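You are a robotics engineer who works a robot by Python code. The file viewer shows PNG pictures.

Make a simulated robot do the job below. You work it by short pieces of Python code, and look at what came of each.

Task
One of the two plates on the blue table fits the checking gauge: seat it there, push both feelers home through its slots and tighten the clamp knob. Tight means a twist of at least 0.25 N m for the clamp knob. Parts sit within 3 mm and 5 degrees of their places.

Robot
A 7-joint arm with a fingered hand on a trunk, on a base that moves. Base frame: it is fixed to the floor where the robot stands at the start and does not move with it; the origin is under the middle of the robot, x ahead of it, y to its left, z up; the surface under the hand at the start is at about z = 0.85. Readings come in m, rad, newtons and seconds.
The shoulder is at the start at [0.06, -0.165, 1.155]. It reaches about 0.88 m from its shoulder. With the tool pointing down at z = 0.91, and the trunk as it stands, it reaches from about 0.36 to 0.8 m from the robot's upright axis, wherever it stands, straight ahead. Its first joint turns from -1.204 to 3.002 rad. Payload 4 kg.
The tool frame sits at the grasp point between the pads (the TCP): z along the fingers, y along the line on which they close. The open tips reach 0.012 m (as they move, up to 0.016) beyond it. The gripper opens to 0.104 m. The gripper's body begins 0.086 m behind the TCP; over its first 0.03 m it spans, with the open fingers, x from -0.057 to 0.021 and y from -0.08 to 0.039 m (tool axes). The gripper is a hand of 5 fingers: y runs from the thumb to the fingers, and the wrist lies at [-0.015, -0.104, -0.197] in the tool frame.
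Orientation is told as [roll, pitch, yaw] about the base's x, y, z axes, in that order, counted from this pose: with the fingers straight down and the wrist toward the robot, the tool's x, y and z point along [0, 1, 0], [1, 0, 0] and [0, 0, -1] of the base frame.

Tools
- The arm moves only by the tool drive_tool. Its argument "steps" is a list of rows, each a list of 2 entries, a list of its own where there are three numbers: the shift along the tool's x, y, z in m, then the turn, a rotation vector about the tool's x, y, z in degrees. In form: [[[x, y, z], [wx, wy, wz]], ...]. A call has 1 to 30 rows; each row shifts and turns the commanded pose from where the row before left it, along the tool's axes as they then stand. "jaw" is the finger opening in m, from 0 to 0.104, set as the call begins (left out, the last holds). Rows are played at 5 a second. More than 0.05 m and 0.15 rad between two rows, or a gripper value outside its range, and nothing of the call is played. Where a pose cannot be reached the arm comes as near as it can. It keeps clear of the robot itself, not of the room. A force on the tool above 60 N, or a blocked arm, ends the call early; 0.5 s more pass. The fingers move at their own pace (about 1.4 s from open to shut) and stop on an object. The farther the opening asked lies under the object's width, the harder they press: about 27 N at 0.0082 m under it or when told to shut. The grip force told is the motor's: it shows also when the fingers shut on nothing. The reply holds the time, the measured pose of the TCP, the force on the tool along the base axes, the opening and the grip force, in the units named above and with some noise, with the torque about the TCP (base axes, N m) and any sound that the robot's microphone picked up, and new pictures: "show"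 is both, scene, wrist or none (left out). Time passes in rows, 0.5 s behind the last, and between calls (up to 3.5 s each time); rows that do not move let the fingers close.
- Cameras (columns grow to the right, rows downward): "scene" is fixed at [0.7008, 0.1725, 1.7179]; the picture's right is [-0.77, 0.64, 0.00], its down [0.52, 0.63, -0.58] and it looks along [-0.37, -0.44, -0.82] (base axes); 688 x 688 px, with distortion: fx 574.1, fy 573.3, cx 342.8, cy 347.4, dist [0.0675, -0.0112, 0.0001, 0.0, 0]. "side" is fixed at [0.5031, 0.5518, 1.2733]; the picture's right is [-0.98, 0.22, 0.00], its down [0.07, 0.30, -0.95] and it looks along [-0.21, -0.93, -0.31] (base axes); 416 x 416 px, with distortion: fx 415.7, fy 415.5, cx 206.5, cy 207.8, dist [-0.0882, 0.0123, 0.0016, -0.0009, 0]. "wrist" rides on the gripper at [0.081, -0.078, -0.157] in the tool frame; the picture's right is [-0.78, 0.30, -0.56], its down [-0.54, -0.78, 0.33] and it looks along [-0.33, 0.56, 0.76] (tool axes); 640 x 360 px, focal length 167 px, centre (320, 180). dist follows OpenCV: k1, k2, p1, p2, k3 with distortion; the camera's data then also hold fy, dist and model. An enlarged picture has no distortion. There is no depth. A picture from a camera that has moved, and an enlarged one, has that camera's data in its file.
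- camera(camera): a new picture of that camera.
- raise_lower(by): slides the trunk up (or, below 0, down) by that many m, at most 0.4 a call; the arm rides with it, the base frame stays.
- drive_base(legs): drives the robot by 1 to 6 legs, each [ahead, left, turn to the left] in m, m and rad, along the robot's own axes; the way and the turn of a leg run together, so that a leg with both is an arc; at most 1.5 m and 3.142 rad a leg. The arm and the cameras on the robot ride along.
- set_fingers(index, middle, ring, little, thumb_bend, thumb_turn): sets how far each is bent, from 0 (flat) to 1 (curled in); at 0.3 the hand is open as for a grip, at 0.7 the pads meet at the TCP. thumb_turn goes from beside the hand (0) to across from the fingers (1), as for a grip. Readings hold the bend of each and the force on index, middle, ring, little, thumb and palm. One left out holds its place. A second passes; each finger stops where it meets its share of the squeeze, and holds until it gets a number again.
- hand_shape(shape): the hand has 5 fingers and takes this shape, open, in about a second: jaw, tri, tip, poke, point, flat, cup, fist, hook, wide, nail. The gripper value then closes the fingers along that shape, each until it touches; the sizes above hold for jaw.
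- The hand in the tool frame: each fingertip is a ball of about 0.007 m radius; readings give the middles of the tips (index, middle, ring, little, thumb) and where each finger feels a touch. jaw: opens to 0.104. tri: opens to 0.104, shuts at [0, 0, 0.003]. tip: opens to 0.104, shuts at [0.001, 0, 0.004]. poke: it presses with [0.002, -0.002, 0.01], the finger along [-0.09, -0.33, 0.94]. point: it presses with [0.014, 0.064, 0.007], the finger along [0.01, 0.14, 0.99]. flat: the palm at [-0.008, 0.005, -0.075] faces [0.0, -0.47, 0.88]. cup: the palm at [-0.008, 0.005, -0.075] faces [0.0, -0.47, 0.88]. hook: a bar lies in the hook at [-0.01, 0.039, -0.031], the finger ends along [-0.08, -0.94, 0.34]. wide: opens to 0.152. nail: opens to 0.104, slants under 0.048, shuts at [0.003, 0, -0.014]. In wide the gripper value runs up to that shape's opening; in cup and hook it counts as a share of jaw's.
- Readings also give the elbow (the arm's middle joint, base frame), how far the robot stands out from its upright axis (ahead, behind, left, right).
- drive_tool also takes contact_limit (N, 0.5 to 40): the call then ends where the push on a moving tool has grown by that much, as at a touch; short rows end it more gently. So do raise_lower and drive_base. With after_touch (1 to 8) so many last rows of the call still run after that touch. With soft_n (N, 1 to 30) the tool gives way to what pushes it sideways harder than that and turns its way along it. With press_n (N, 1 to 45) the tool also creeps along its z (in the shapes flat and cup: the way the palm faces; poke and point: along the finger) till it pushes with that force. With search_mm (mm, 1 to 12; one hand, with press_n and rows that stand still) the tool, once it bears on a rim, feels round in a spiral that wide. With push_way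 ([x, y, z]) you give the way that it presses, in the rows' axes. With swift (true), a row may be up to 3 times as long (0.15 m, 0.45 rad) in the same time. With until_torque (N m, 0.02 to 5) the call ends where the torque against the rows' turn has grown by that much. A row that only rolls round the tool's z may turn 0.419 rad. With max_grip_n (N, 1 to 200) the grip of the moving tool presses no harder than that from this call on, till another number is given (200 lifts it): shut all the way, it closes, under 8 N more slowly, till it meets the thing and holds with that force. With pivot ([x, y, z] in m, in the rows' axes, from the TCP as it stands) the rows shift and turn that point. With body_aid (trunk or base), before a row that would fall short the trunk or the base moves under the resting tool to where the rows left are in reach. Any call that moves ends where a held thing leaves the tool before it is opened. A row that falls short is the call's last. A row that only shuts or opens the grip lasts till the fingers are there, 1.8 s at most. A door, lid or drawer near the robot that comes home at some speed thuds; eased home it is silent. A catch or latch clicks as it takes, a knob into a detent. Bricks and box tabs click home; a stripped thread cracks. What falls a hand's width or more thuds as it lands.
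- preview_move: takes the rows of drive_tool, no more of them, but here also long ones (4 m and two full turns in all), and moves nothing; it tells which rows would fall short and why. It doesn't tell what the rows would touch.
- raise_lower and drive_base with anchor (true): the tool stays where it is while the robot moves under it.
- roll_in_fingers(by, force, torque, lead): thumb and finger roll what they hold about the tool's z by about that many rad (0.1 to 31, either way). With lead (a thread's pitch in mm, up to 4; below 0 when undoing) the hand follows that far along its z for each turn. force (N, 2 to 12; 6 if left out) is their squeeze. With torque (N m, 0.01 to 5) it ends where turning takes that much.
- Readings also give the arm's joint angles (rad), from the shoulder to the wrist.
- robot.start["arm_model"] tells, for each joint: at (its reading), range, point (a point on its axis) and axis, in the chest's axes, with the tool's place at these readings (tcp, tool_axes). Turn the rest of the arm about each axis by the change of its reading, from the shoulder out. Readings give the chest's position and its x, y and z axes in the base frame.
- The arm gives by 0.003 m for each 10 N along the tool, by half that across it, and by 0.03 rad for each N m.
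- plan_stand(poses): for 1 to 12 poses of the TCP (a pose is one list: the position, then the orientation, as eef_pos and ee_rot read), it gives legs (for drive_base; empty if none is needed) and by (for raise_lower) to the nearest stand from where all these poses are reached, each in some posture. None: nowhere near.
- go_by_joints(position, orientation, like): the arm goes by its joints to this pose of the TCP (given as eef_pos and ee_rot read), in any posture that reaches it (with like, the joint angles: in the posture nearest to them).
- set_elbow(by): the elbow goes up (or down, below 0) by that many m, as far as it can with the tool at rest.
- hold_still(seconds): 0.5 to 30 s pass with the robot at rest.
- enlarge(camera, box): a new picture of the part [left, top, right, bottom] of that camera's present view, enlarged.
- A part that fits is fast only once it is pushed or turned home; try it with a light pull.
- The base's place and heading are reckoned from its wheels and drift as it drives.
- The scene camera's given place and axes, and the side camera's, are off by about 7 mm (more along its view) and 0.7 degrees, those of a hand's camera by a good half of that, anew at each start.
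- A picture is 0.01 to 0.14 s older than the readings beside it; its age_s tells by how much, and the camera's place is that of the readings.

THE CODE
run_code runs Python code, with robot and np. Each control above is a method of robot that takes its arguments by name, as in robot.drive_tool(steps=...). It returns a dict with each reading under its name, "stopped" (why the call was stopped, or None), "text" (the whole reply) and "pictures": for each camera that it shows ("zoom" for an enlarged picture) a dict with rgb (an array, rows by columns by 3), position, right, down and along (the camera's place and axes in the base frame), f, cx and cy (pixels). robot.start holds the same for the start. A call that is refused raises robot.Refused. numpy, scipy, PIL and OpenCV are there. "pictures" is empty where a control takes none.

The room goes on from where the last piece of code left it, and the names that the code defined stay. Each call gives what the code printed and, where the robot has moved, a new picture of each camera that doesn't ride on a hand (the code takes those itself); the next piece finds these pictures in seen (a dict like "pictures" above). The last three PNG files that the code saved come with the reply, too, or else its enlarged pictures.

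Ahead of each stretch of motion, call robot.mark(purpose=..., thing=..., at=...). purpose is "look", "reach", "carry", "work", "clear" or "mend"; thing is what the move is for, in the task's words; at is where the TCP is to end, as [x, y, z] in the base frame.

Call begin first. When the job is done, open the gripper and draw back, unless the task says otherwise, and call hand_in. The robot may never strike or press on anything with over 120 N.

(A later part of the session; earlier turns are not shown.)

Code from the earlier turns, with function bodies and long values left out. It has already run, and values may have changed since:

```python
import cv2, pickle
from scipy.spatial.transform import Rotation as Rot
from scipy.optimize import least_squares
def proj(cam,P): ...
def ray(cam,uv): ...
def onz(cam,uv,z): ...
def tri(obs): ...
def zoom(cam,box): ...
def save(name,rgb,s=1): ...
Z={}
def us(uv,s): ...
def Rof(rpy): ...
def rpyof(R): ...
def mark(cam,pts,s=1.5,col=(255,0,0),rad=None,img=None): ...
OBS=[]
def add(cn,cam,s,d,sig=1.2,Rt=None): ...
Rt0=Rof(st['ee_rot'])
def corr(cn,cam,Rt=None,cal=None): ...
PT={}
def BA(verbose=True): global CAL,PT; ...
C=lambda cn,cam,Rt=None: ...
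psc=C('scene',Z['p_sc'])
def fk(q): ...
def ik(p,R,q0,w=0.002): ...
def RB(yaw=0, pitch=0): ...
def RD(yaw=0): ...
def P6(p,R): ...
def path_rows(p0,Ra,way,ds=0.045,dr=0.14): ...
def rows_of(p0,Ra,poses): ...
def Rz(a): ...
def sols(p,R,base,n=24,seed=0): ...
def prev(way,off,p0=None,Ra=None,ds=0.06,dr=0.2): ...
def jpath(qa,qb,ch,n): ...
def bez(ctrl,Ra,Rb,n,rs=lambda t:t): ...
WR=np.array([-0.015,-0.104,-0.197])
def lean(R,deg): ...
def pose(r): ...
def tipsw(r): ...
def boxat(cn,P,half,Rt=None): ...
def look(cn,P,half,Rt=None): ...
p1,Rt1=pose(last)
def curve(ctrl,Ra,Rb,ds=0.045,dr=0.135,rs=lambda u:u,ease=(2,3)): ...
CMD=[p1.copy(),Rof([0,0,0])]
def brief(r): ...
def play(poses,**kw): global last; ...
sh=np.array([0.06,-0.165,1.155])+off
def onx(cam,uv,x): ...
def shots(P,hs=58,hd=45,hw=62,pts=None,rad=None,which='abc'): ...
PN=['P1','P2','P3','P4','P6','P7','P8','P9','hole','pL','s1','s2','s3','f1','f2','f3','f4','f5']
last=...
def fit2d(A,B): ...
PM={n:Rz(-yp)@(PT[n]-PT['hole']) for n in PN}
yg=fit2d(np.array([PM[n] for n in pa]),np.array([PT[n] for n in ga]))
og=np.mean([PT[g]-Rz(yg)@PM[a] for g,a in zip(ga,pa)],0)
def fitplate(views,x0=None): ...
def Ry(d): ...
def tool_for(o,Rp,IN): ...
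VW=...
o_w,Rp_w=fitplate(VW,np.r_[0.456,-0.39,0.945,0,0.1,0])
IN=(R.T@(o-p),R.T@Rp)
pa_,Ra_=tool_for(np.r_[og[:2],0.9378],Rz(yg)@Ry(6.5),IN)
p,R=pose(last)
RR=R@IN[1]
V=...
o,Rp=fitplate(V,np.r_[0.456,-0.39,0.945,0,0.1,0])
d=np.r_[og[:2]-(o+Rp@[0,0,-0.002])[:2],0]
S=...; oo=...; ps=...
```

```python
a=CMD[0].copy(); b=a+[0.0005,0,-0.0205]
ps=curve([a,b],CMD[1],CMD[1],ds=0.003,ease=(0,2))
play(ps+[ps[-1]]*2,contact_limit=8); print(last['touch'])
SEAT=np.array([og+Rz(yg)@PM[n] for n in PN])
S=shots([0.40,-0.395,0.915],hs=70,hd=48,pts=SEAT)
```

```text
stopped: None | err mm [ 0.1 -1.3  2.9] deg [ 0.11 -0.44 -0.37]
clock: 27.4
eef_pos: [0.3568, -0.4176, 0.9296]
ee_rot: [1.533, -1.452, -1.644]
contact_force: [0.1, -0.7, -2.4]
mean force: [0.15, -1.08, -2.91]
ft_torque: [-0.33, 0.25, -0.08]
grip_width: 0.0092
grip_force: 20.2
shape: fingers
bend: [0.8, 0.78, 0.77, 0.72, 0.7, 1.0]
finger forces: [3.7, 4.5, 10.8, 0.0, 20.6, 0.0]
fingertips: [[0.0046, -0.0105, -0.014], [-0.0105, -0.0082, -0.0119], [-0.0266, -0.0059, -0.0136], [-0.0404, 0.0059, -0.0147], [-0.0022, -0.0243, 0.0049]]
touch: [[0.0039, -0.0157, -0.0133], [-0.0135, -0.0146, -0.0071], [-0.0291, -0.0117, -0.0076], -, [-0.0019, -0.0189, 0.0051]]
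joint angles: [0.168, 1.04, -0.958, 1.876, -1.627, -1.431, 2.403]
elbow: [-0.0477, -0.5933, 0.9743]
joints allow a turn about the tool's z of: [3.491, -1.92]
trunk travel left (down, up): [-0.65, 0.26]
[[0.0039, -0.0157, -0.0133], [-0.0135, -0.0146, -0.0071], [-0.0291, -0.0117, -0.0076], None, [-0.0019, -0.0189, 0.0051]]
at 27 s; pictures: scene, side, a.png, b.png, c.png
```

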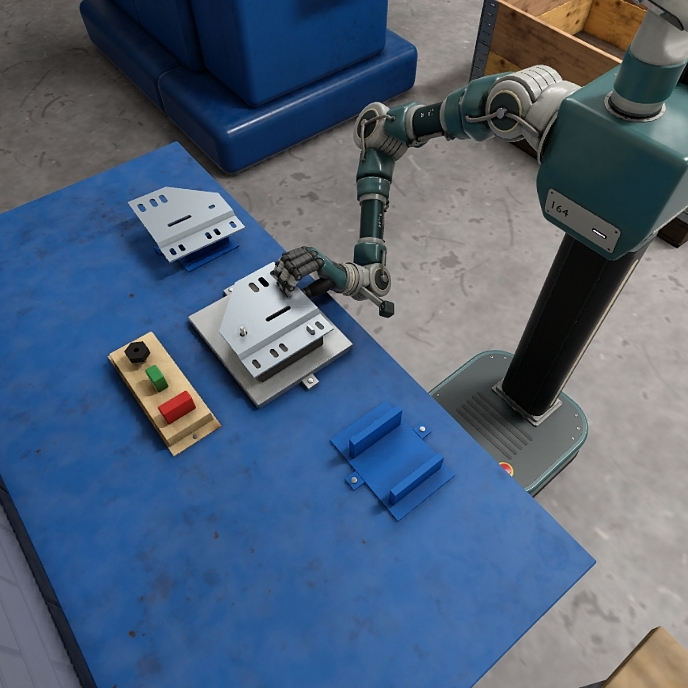

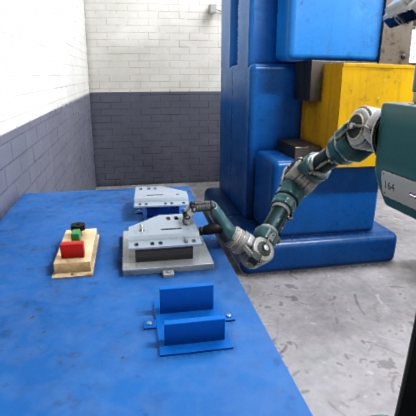

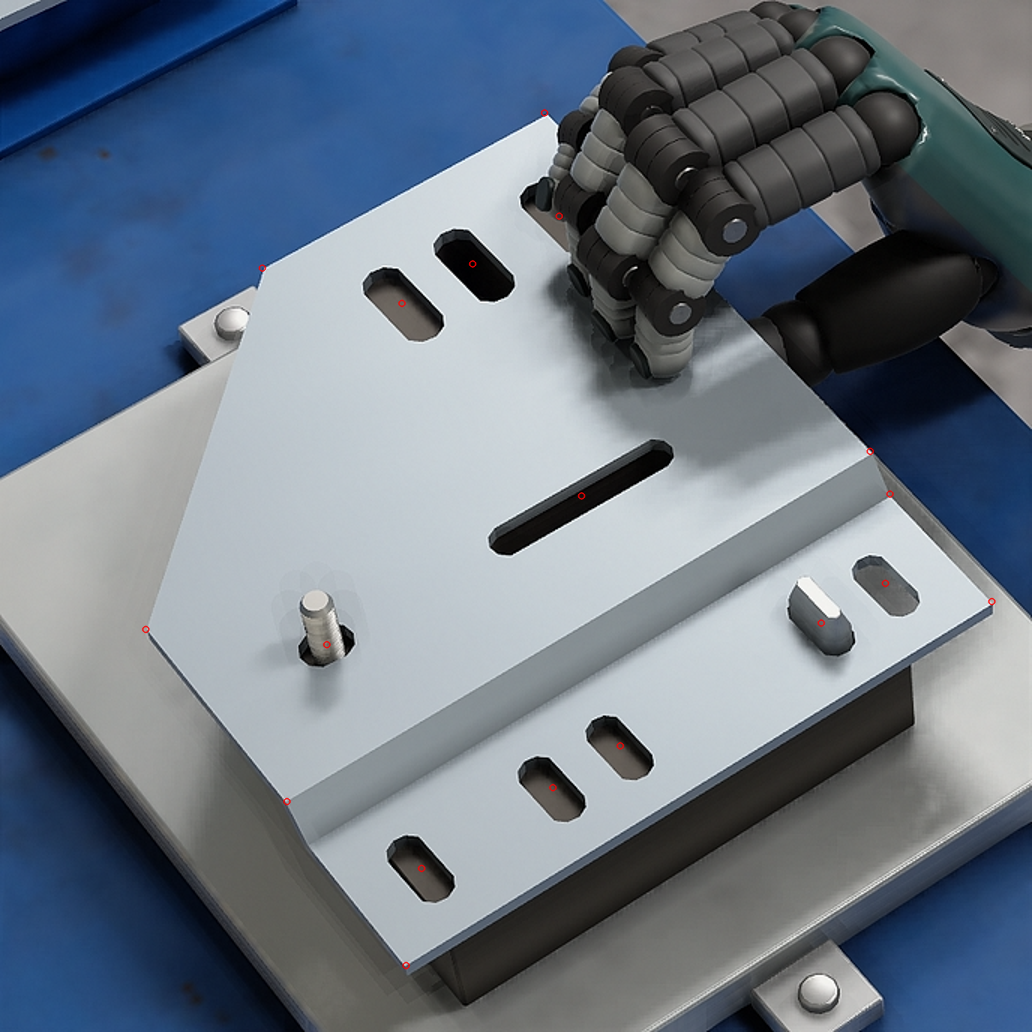

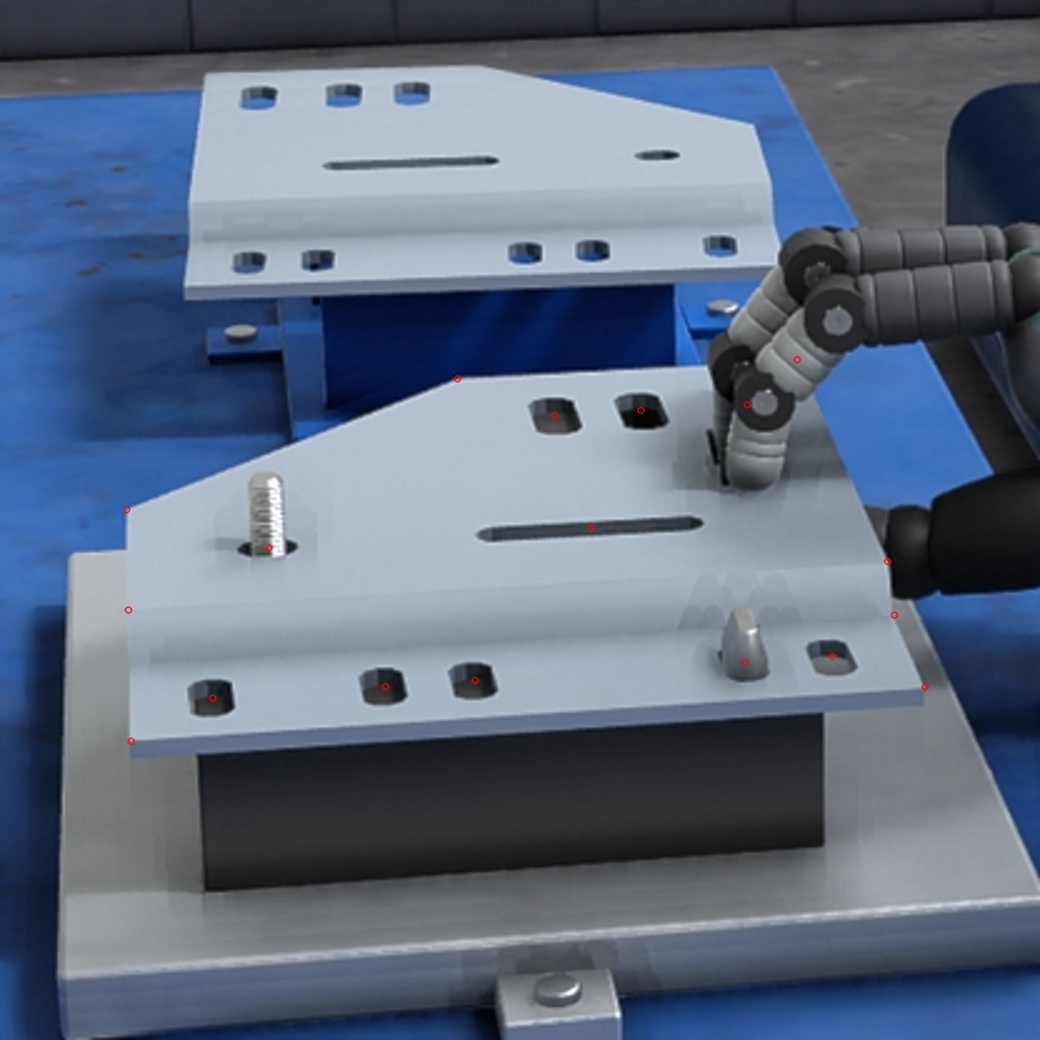

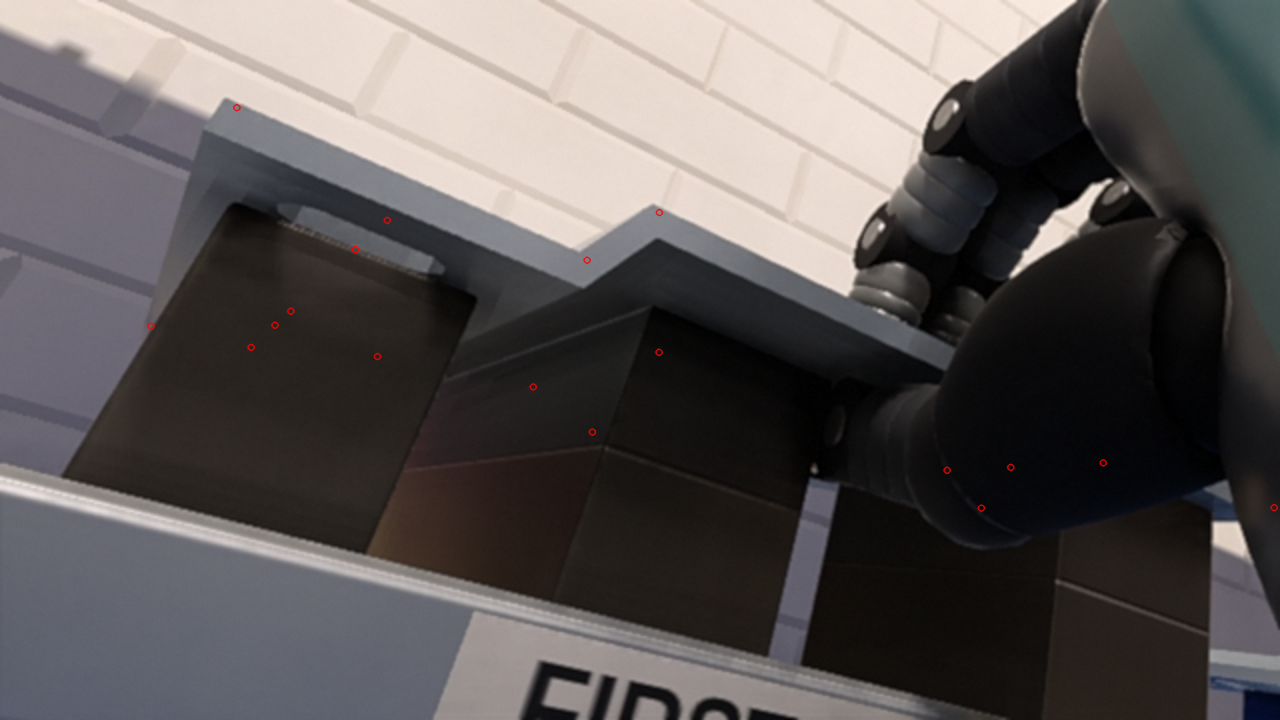

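```python
robot.mark(purpose='clear',thing='plate',at=[0.285,-0.418,0.93])
last=robot.set_fingers(index=0.6,middle=0.6,ring=0.6,little=0.6,thumb_bend=0.54); brief(last); print(tipsw(last))
Z['r2_sc']=look('scene',[0.614,-0.42,0.895],57); Z['r2_sd']=look('side',[0.614,-0.42,0.895],34)
def cmask(rgb,col):
    a=rgb.astype(float); r,g,b=a[...,0],a[...,1],a[...,2]
    if col=='red': m=(r>2.0*g)&(r>1.6*b)&(r>30)
    if col=='green': m=(g>1.3*r)&(g>1.15*b)&(g>25)
    if col=='black': m=(a.max(2)<52)&(np.abs(r-b)<14)
    m=cv2.morphologyEx(m.astype(np.uint8),cv2.MORPH_OPEN,np.ones((3,3),np.uint8))
    n,lab,stt,_=cv2.connectedComponentsWithStats(m); k=1+np.argmax(stt[1:,4]); return lab==k
TH=np.radians(np.arange(0,360,7.5)); DIR=np.stack([np.cos(TH),np.sin(TH)],1)
def supp(mask):
    v,u=np.nonzero(mask); return (np.stack([u,v],1)@DIR.T).max(0)+0.35
def boxsupp(cam,c,R,h,rr):
    V=np.array([[i,j,k] for i in(-1,1) for j in(-1,1) for k in(-1,1)])*(np.array(h)-rr)@R.T+c
    uv=proj(cam,V); out=[]
    s=np.linspace(0,2*np.pi,24,endpoint=False); pts=[]
    for P in V:
        d=(P-cam['position']); d/=np.linalg.norm(d); a=np.cross(d,[0.3,0.2,1]); a/=np.linalg.norm(a); b=np.cross(d,a)
        pts.append(P+rr*(np.outer(np.cos(s),a)+np.outer(np.sin(s),b)))
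    return (proj(cam,np.concatenate(pts))@DIR.T).max(0)
views=[C('scene',Z['r2_sc']),C('side',Z['r2_sd']),C('wrist',Z['r_w'],Rt0),C('wrist',Z['g1_w'],Rt1)]
FE={}
for col,c0,h0 in (('red',[0.616,-0.362,0.895],[0.0275,0.009,0.017]),('green',[0.614,-0.425,0.895],[0.009,0.014,0.017])):
    sp=[supp(cmask(v['rgb'],col)) for v in views]
    def f(x):
        r=[]
        for i,(v,s) in enumerate(zip(views,sp)):
            e=boxsupp(v,x[:3],Rz(x[3]),x[4:7],x[7])-s
            if col=='green' and i==1: e=e*(DIR[:,1]<=0.01)
            r.append(e*(0.4 if i==3 else 1))
        return np.concatenate(r)
    s=least_squares(f,np.r_[c0,-0.04,h0,0.003],x_scale=0.001,loss='soft_l1'); x=s.x; FE[col]=x
    print(col,x[:3],np.degrees(x[3]),'size',2*x[4:7],'r',x[7],'rms',np.sqrt(np.mean(s.fun**2)))
def hexpts(c,a,rc,h): return np.array([[c[0]+rc*np.cos(a+k*np.pi/3),c[1]+rc*np.sin(a+k*np.pi/3),c[2]-z] for z in (0,h) for k in range(6)])
kv=[views[0],views[3]]; sp=[supp(cmask(v['rgb'],'black')) if i==0 else None for i,v in enumerate(kv)]
save('a.png',np.clip((Z['r2_sc']['rgb']/255.)**0.6*255,0,255),1.5); save('b.png',np.clip((Z['r2_sd']['rgb']/255.)**0.6*255,0,255),2.5)
```

```text
clock: 28.7
eef_pos: [0.3577, -0.4168, 0.9275]
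ee_rot: [1.482, -1.458, -1.587]
contact_force: [1.0, 0.3, -0.2]
mean force: [0.0, -0.9, -0.35]
ft_torque: [0.0, 0.02, -0.02]
grip_width: 0.0502
grip_force: 0.2
shape: fingers
bend: [0.63, 0.6, 0.6, 0.6, 0.42, 1.0]
finger forces: [0.0, 0.0, 0.1, 0.0, 0.3, 0.1]
fingertips: [[0.005, 0.0185, 0.002], [-0.0083, 0.0206, 0.004], [-0.0314, 0.0211, -0.0003], [-0.0426, 0.0224, -0.0124], [-0.0042, -0.0456, 0.0024]]
joint angles: [0.168, 1.044, -0.96, 1.874, -1.627, -1.424, 2.405]
elbow: [-0.0482, -0.5913, 0.9745]
trunk travel left (down, up): [-0.65, 0.26]
[[ 0.3602 -0.4141  0.9464]
 [ 0.3608 -0.4277  0.947 ]
 [ 0.3541 -0.4502  0.9449]
 [ 0.3409 -0.4601  0.9451]
 [ 0.3597 -0.4161  0.8817]]
red [ 0.6161 -0.3513  0.8963] -2.1174752816228177 size [0.0515 0.0198 0.0352] r 0.0027263763612156403 rms 0.6192466240952935
green [ 0.6135 -0.4212  0.8968] -1.6561201541839803 size [0.0192 0.03   0.0362] r 0.002478990685899424 rms 0.7519648238244303
at 29 s; pictures: scene, side, a.png, b.png
```

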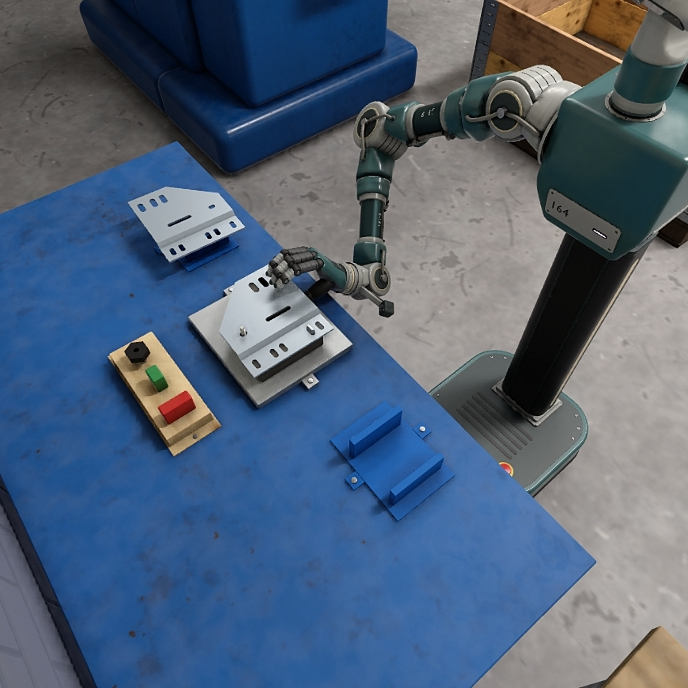

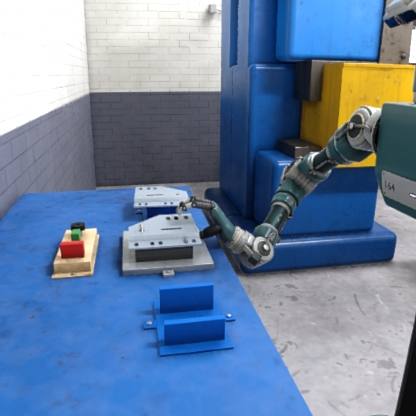

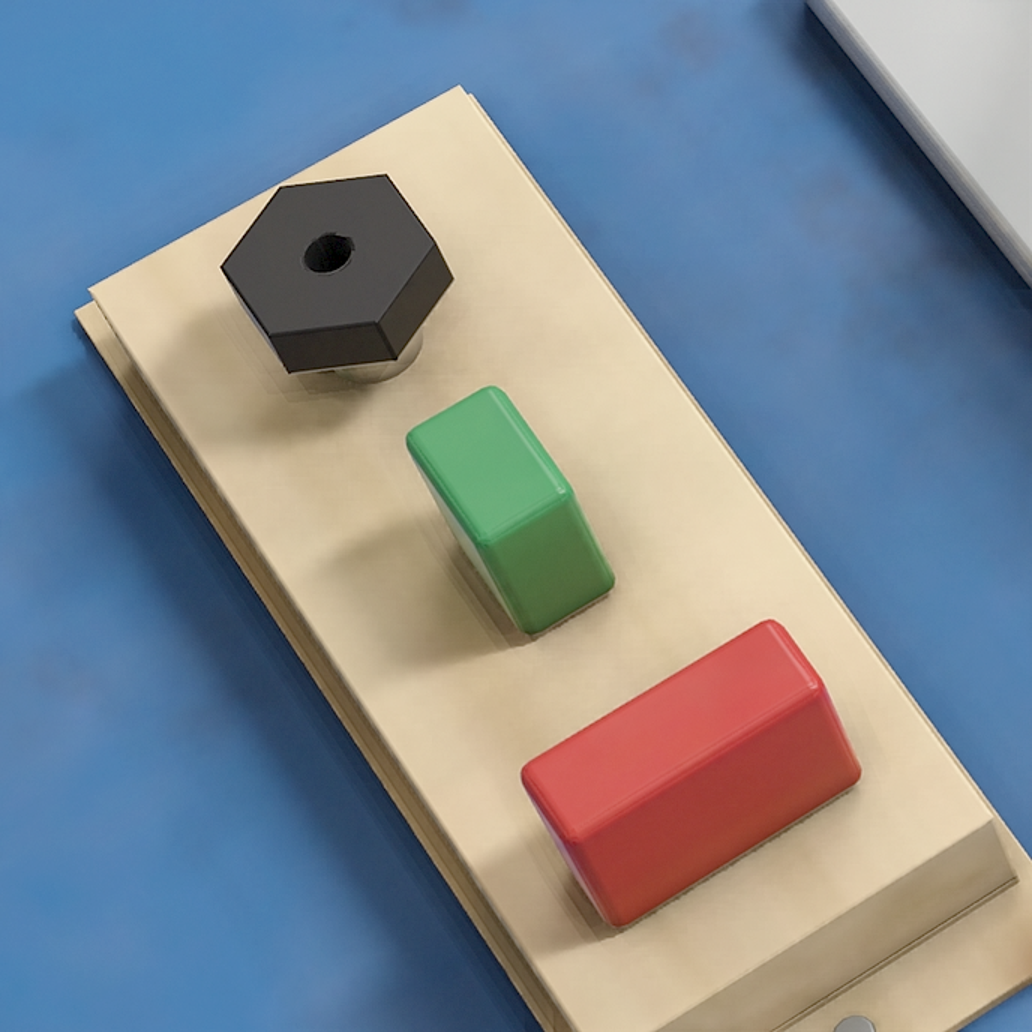

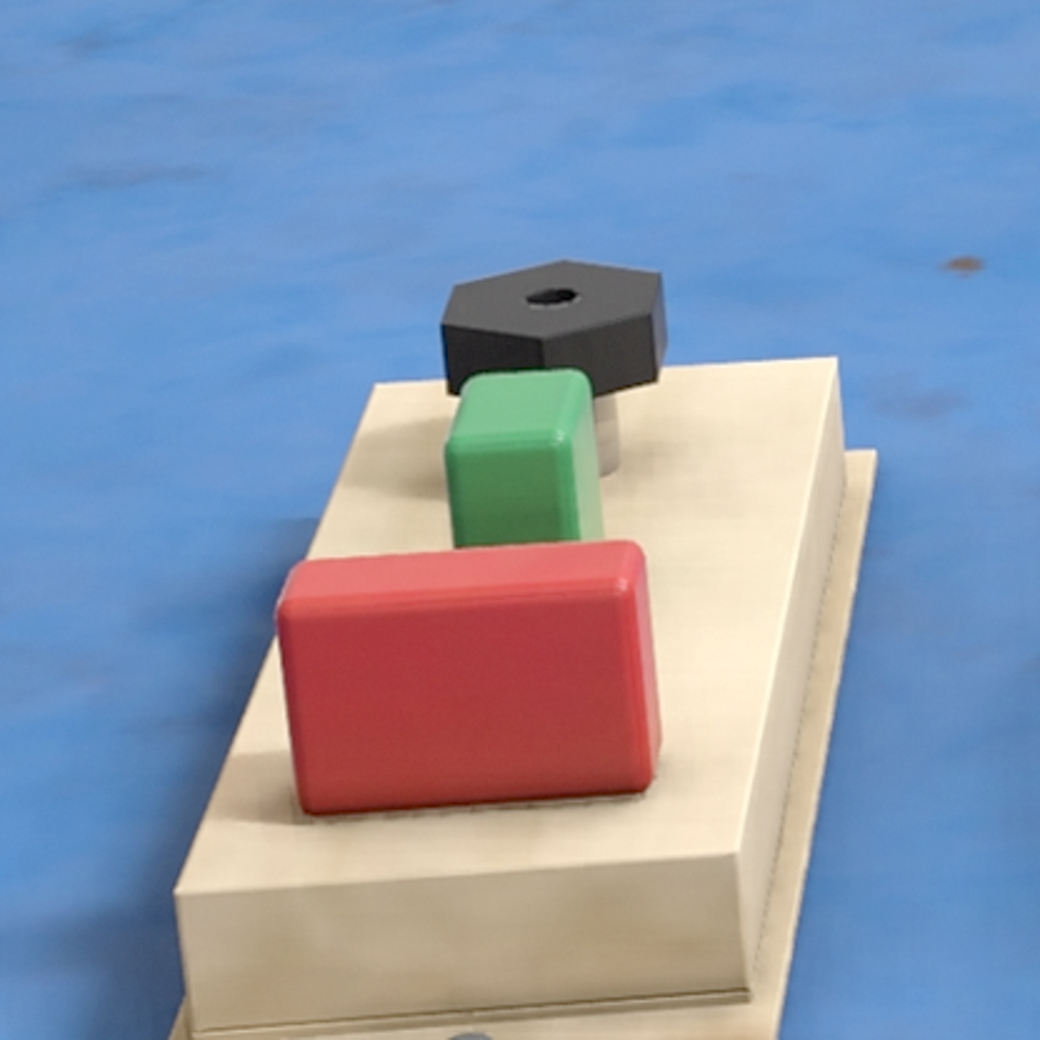

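```python
CMD[0],CMD[1]=pose(last)
p0,Ra=CMD[0].copy(),CMD[1].copy()
gc=FE['green'][:3].copy(); RG=RD(-2.1)
HOV=np.array([gc[0],gc[1],0.948])
seg1=[(p0+[-0.004,-0.0003,0.003],Ra),(p0+[-0.014,-0.001,0.007],Ra),(p0+[-0.030,-0.001,0.010],Ra),(p0+[-0.050,-0.001,0.012],Ra)]
a=seg1[-1][0]
seg2=curve([a,a+[-0.06,0,0.01],[0.27,-0.42,1.05],[0.45,-0.42,1.05],[gc[0],gc[1],1.03],HOV],Ra,RG,ds=0.04,dr=0.13,rs=lambda u:(u-0.02)/0.85,ease=(1,3))
ps=seg1+seg2
th=np.array(last['fingertips'])[4]
for p,R in ps: print(np.round(p,3),'thumb',np.round(p+R@th,3),'ring',np.round(p+R@[-0.014,-0.0786,-0.11],3),round(np.linalg.norm(p+R@WR-sh),2))
print(len(ps),robot.preview_move(steps=rows_of(CMD[0],CMD[1],ps+[(HOV-[0,0,0.045],RG),(np.array([0.616,-0.351,0.90]),RG),(np.array([0.6126,-0.485,0.90]),RD(-30))]))['text'])
```

```text
[ 0.354 -0.417  0.93 ] thumb [ 0.356 -0.416  0.885] ring [ 0.243 -0.411  0.852] 0.42
[ 0.344 -0.418  0.934] thumb [ 0.346 -0.417  0.889] ring [ 0.233 -0.411  0.856] 0.41
[ 0.328 -0.418  0.938] thumb [ 0.33  -0.417  0.892] ring [ 0.217 -0.411  0.859] 0.4
[ 0.308 -0.418  0.94 ] thumb [ 0.31  -0.417  0.894] ring [ 0.197 -0.411  0.861] 0.39
[ 0.292 -0.418  0.946] thumb [ 0.293 -0.417  0.9  ] ring [ 0.179 -0.412  0.871] 0.37
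[ 0.285 -0.418  0.972] thumb [ 0.279 -0.418  0.926] ring [ 0.163 -0.413  0.912] 0.32
[ 0.303 -0.419  0.994] thumb [ 0.292 -0.418  0.95 ] ring [ 0.174 -0.415  0.951] 0.29
[ 0.328 -0.419  1.009] thumb [ 0.312 -0.419  0.966] ring [ 0.195 -0.417  0.982] 0.27
[ 0.356 -0.42   1.018] thumb [ 0.334 -0.419  0.978] ring [ 0.22  -0.419  1.008] 0.28
[ 0.385 -0.42   1.024] thumb [ 0.358 -0.419  0.987] ring [ 0.249 -0.421  1.031] 0.29
[ 0.414 -0.42   1.027] thumb [ 0.383 -0.42   0.994] ring [ 0.28  -0.423  1.051] 0.32
[ 0.443 -0.42   1.028] thumb [ 0.408 -0.42   0.999] ring [ 0.314 -0.424  1.069] 0.35
[ 0.472 -0.42   1.027] thumb [ 0.434 -0.421  1.002] ring [ 0.349 -0.426  1.083] 0.39
[ 0.502 -0.421  1.023] thumb [ 0.46  -0.422  1.004] ring [ 0.386 -0.428  1.095] 0.44
[ 0.53  -0.421  1.017] thumb [ 0.487 -0.422  1.003] ring [ 0.425 -0.429  1.103] 0.48
[ 0.558 -0.421  1.008] thumb [ 0.513 -0.423  1.   ] ring [ 0.465 -0.431  1.107] 0.53
[ 0.584 -0.421  0.995] thumb [ 0.539 -0.423  0.992] ring [ 0.504 -0.432  1.104] 0.58
[ 0.605 -0.421  0.976] thumb [ 0.559 -0.424  0.973] ring [ 0.526 -0.432  1.086] 0.6
[ 0.612 -0.421  0.958] thumb [ 0.567 -0.424  0.955] ring [ 0.533 -0.432  1.068] 0.61
[ 0.613 -0.421  0.948] thumb [ 0.568 -0.424  0.946] ring [ 0.534 -0.432  1.058] 0.61
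20 every row is in reach
fingertips at the last pose, as now bent (base frame): [[0.63, -0.491, 0.898], [0.625, -0.504, 0.896], [0.615, -0.524, 0.9], [0.61, -0.534, 0.912], [0.57, -0.467, 0.898]]
at 29 s; pictures: scene, side
```

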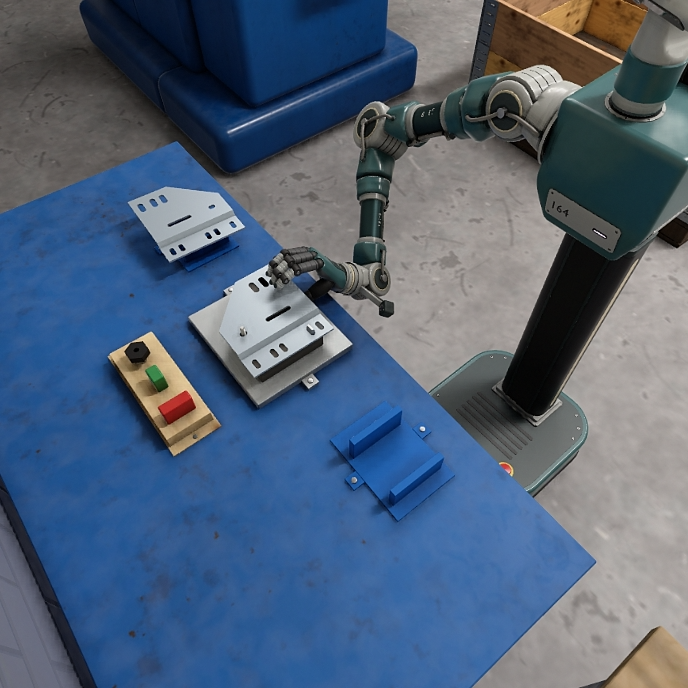

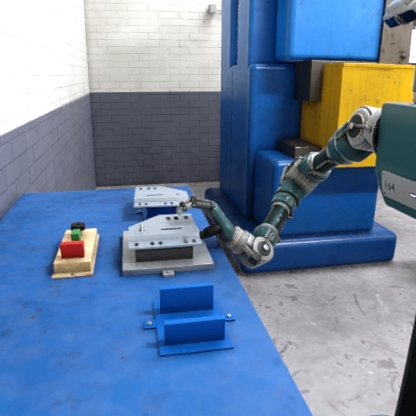

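```python
robot.mark(purpose='clear',thing='plate',at=[0.295,-0.418,0.942])
play(seg1+[(a+[-0.012,0,0.003],Ra)],contact_limit=None) if False else play(seg1+[(a+[-0.012,0,0.003],Ra)])
b=CMD[0].copy()
seg2=curve([b,b+[-0.03,0,0.04],[0.29,-0.42,1.05],[0.45,-0.42,1.05],[gc[0],gc[1],1.03],HOV],Ra,RG,ds=0.04,dr=0.13,rs=lambda u:u/0.87,ease=(1,3))
print(min(np.linalg.norm(p+R@WR-sh) for p,R in seg2),[np.round(p+R@th,3) for p,R in seg2[:5]])
robot.mark(purpose='reach',thing='green feeler',at=[gc[0],gc[1],0.90])
play(seg2)
last=robot.hand_shape(shape='tri'); brief(last)
S=shots([gc[0],gc[1],0.925],hs=58,hd=40,hw=50,pts=tipsw(last),rad=0.007)
```

```text
stopped: None | err mm [-0.4 -1.8  0.2] deg [ 0.46  0.15 -0.05]
clock: 30.3
eef_pos: [0.2953, -0.4196, 0.9427]
ee_rot: [1.459, -1.45, -1.565]
contact_force: [-0.6, -0.1, 0.3]
ft_torque: [0.0, 0.0, 0.01]
grip_width: 0.0549
grip_force: 0.1
shape: fingers
bend: [0.6, 0.6, 0.6, 0.6, 0.41, 1.0]
finger forces: [0.0, 0.0, 0.0, 0.1, 0.1, 0.1]
fingertips: [[0.006, 0.0199, 0.0045], [-0.0111, 0.0203, 0.0039], [-0.0274, 0.0203, 0.0011], [-0.0426, 0.0224, -0.0124], [-0.0047, -0.0492, 0.0019]]
joint angles: [0.028, 1.166, -0.967, 2.049, -1.649, -1.55, 2.363]
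elbow: [-0.0773, -0.6129, 1.0054]
joints allow a turn about the tool's z of: [2.269, -2.269]
trunk travel left (down, up): [-0.65, 0.26]
0.2715921183683311 [array([ 0.288, -0.417,  0.909]), array([ 0.284, -0.417,  0.938]), array([ 0.297, -0.418,  0.96 ]), array([ 0.317, -0.418,  0.975]), array([ 0.34 , -0.419,  0.985])]
stopped: None | err mm [-1.  -0.9  0.6] deg [0.46 0.04 0.27]
clock: 33.9
eef_pos: [0.6125, -0.4221, 0.9486]
ee_rot: [0.008, 0.001, -0.032]
contact_force: [0.6, 0.5, -0.3]
ft_torque: [0.04, -0.03, 0.02]
grip_width: 0.0549
grip_force: 0.0
shape: fingers
bend: [0.6, 0.6, 0.6, 0.6, 0.41, 1.0]
finger forces: [0.1, 0.0, 0.0, 0.0, 0.0, 0.1]
fingertips: [[0.006, 0.0199, 0.0045], [-0.0111, 0.0203, 0.0039], [-0.0274, 0.0203, 0.0011], [-0.0426, 0.0224, -0.0124], [-0.0047, -0.0492, 0.0019]]
joint angles: [1.269, 0.574, -0.878, 0.929, 0.894, -1.182, 0.248]
elbow: [0.1937, -0.4752, 1.0854]
joints allow a turn about the tool's z of: [1.222, -0.698]
trunk travel left (down, up): [-0.65, 0.26]
clock: 34.8
eef_pos: [0.6124, -0.4226, 0.9486]
ee_rot: [0.007, 0.002, -0.035]
contact_force: [-0.6, 0.0, -0.4]
ft_torque: [-0.02, -0.01, 0.01]
grip_width: 0.0969
grip_force: 0.2
shape: tri
bend: [0.31, 0.31, 0.93, 0.93, 0.34, 0.98]
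finger forces: [0.0, 0.0, 0.1, 0.1, 0.1, 0.0]
fingertips: [[0.0076, 0.0578, 0.0031], [-0.0089, 0.0573, 0.0036], [-0.0255, -0.0064, -0.052], [-0.0376, -0.0097, -0.0571], [0.0002, -0.0592, 0.0011]]
joint angles: [1.269, 0.574, -0.878, 0.93, 0.892, -1.182, 0.248]
elbow: [0.1937, -0.4752, 1.0854]
trunk travel left (down, up): [-0.65, 0.26]
at 35 s; pictures: scene, side, a.png, b.png, c.png
```

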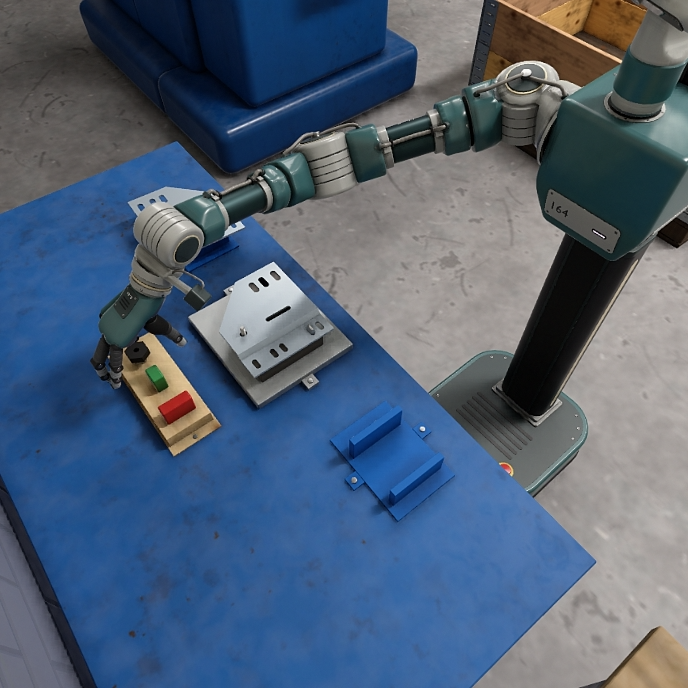

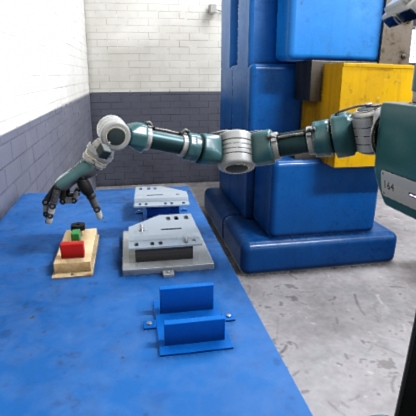

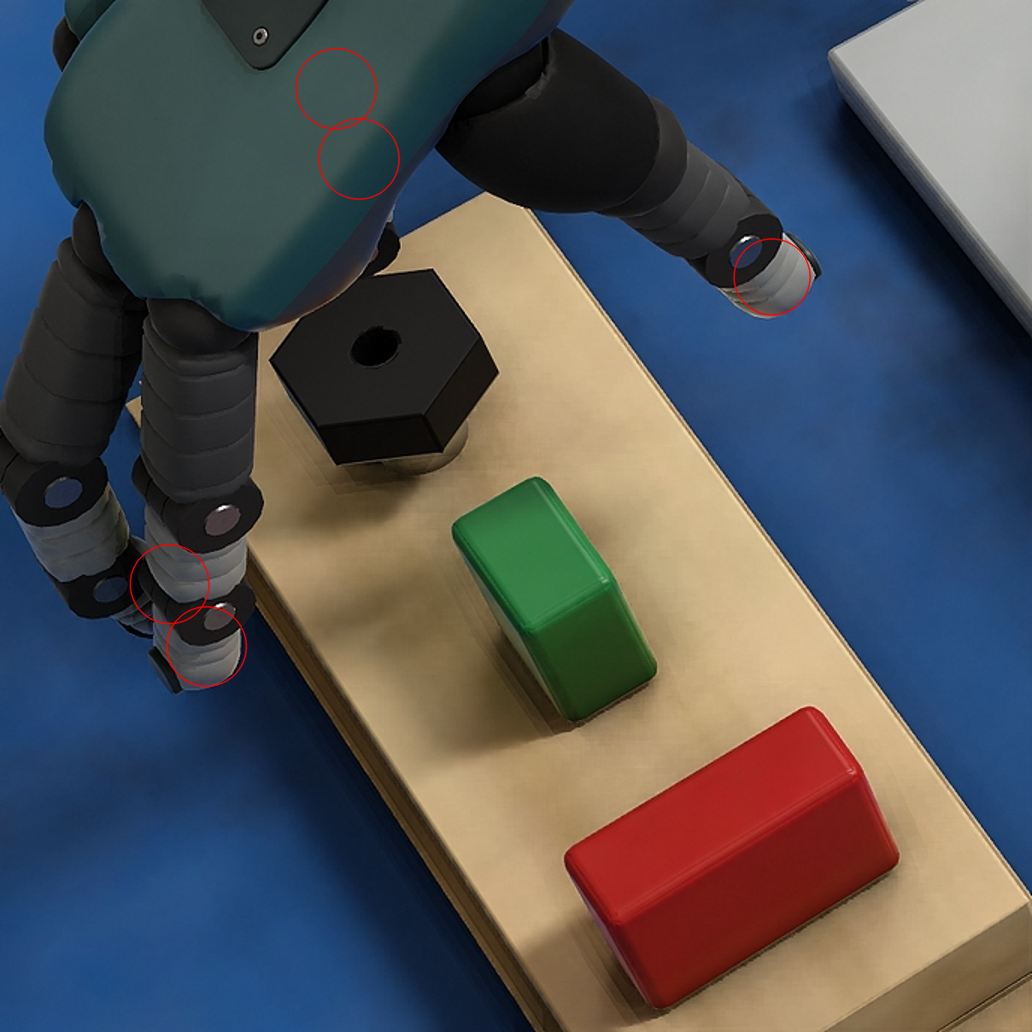

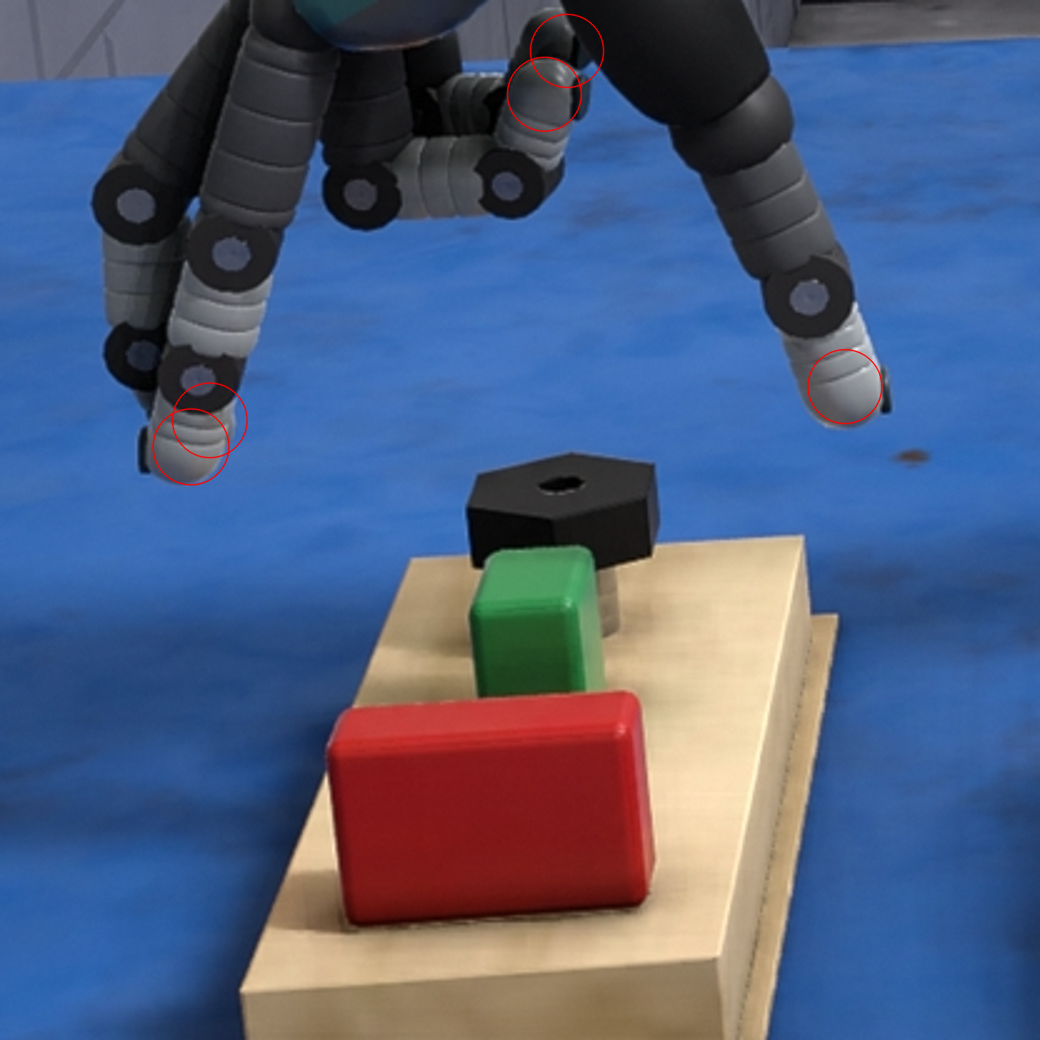

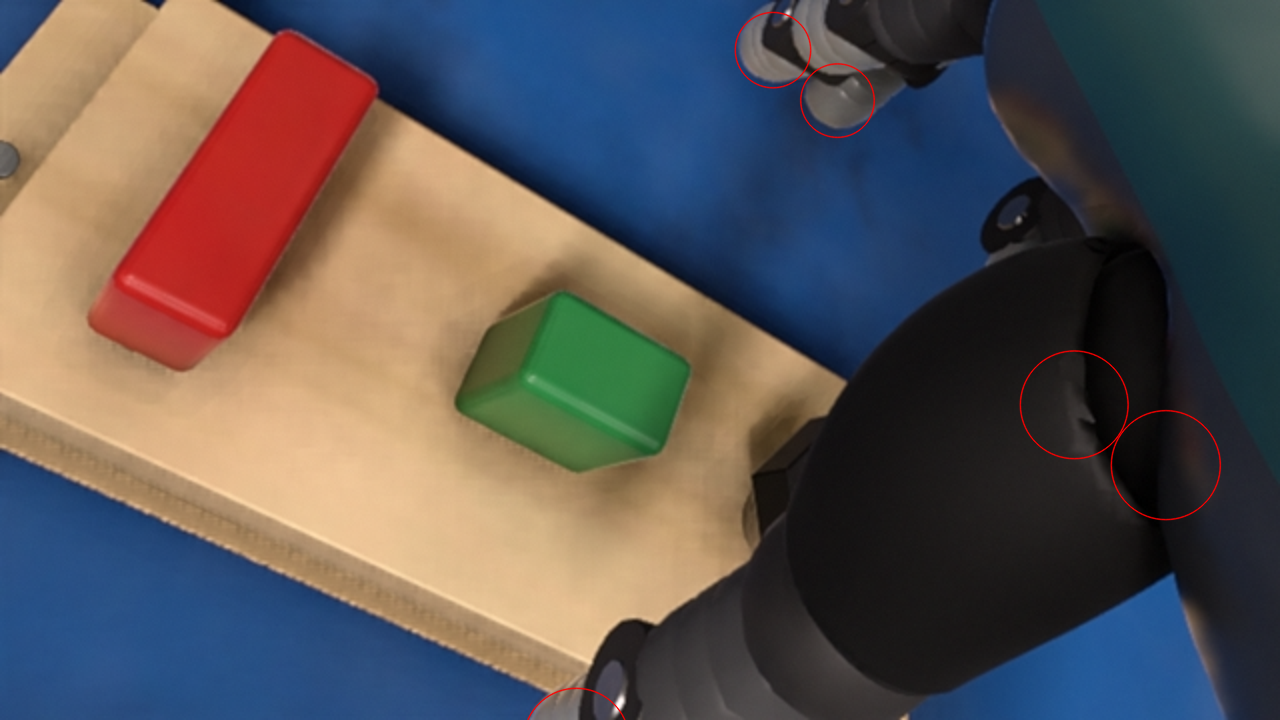

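```python
CMD[0]=np.array([0.6125,-0.4223,0.9486]); CMD[1]=Rof([0.0075,0.0015,-0.0335])
GG=np.array([gc[0],gc[1]+0.0004,0.9035])
ps=curve([CMD[0],[GG[0],GG[1],0.93],GG],CMD[1],RG,ds=0.014,ease=(1,2))
play(ps,jaw=0.036)
play([(GG,RG)],jaw=0.010); print(last.get('touch'))
S=shots([gc[0],gc[1],0.90],hs=58,hd=35,hw=34,which='ac')
```

```text
stopped: None | err mm [ 1.8 -0.3 -1. ] deg [-0.11  0.06 -0.13]
clock: 36.5
eef_pos: [0.6153, -0.4211, 0.9025]
ee_rot: [-0.002, 0.001, -0.039]
contact_force: [0.8, -0.5, -0.4]
ft_torque: [0.01, 0.0, -0.01]
grip_width: 0.0361
grip_force: 0.0
shape: tri
bend: [0.58, 0.58, 0.96, 0.97, 0.58, 1.0]
finger forces: [0.0, 0.0, 0.0, 0.1, 0.0, 0.0]
fingertips: [[0.0085, 0.0236, 0.003], [-0.0085, 0.0236, 0.0025], [-0.0254, -0.0073, -0.0569], [-0.0362, -0.0077, -0.063], [0.0007, -0.0195, 0.0024]]
joint angles: [1.203, 0.559, -0.881, 0.906, 0.862, -1.103, 0.257]
elbow: [0.1905, -0.4726, 1.0619]
joints allow a turn about the tool's z of: [1.222, -0.698]
trunk travel left (down, up): [-0.65, 0.26]
stopped: None | err mm [ 1.6 -0.2 -1.3] deg [-0.16  0.18 -0.48]
clock: 38.0
eef_pos: [0.6151, -0.421, 0.9022]
ee_rot: [-0.003, 0.003, -0.045]
contact_force: [-2.1, -0.1, 0.1]
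mean force: [-0.36, -0.05, -0.02]
ft_torque: [0.03, 0.0, 0.04]
grip_width: 0.0176
grip_force: 26.9
shape: tri
bend: [0.65, 0.65, 0.99, 1.0, 0.63, 1.0]
finger forces: [10.5, 10.7, 0.1, 0.0, 22.2, 0.0]
fingertips: [[0.0071, 0.0148, 0.0033], [-0.0078, 0.0151, 0.0019], [-0.0238, -0.0071, -0.0617], [-0.0356, -0.0073, -0.067], [-0.0005, -0.0137, 0.0017]]
touch: [[0.0071, 0.0106, 0.0028], [-0.0072, 0.0112, 0.003], -, -, [0.0009, -0.0088, 0.0021]]
joint angles: [1.204, 0.557, -0.883, 0.902, 0.859, -1.107, 0.26]
elbow: [0.1905, -0.4726, 1.0619]
joints allow a turn about the tool's z of: [1.222, -0.698]
trunk travel left (down, up): [-0.65, 0.26]
[[0.0071, 0.0106, 0.0028], [-0.0072, 0.0112, 0.003], None, None, [0.0009, -0.0088, 0.0021]]
at 38 s; pictures: scene, side, a.png, c.png
```

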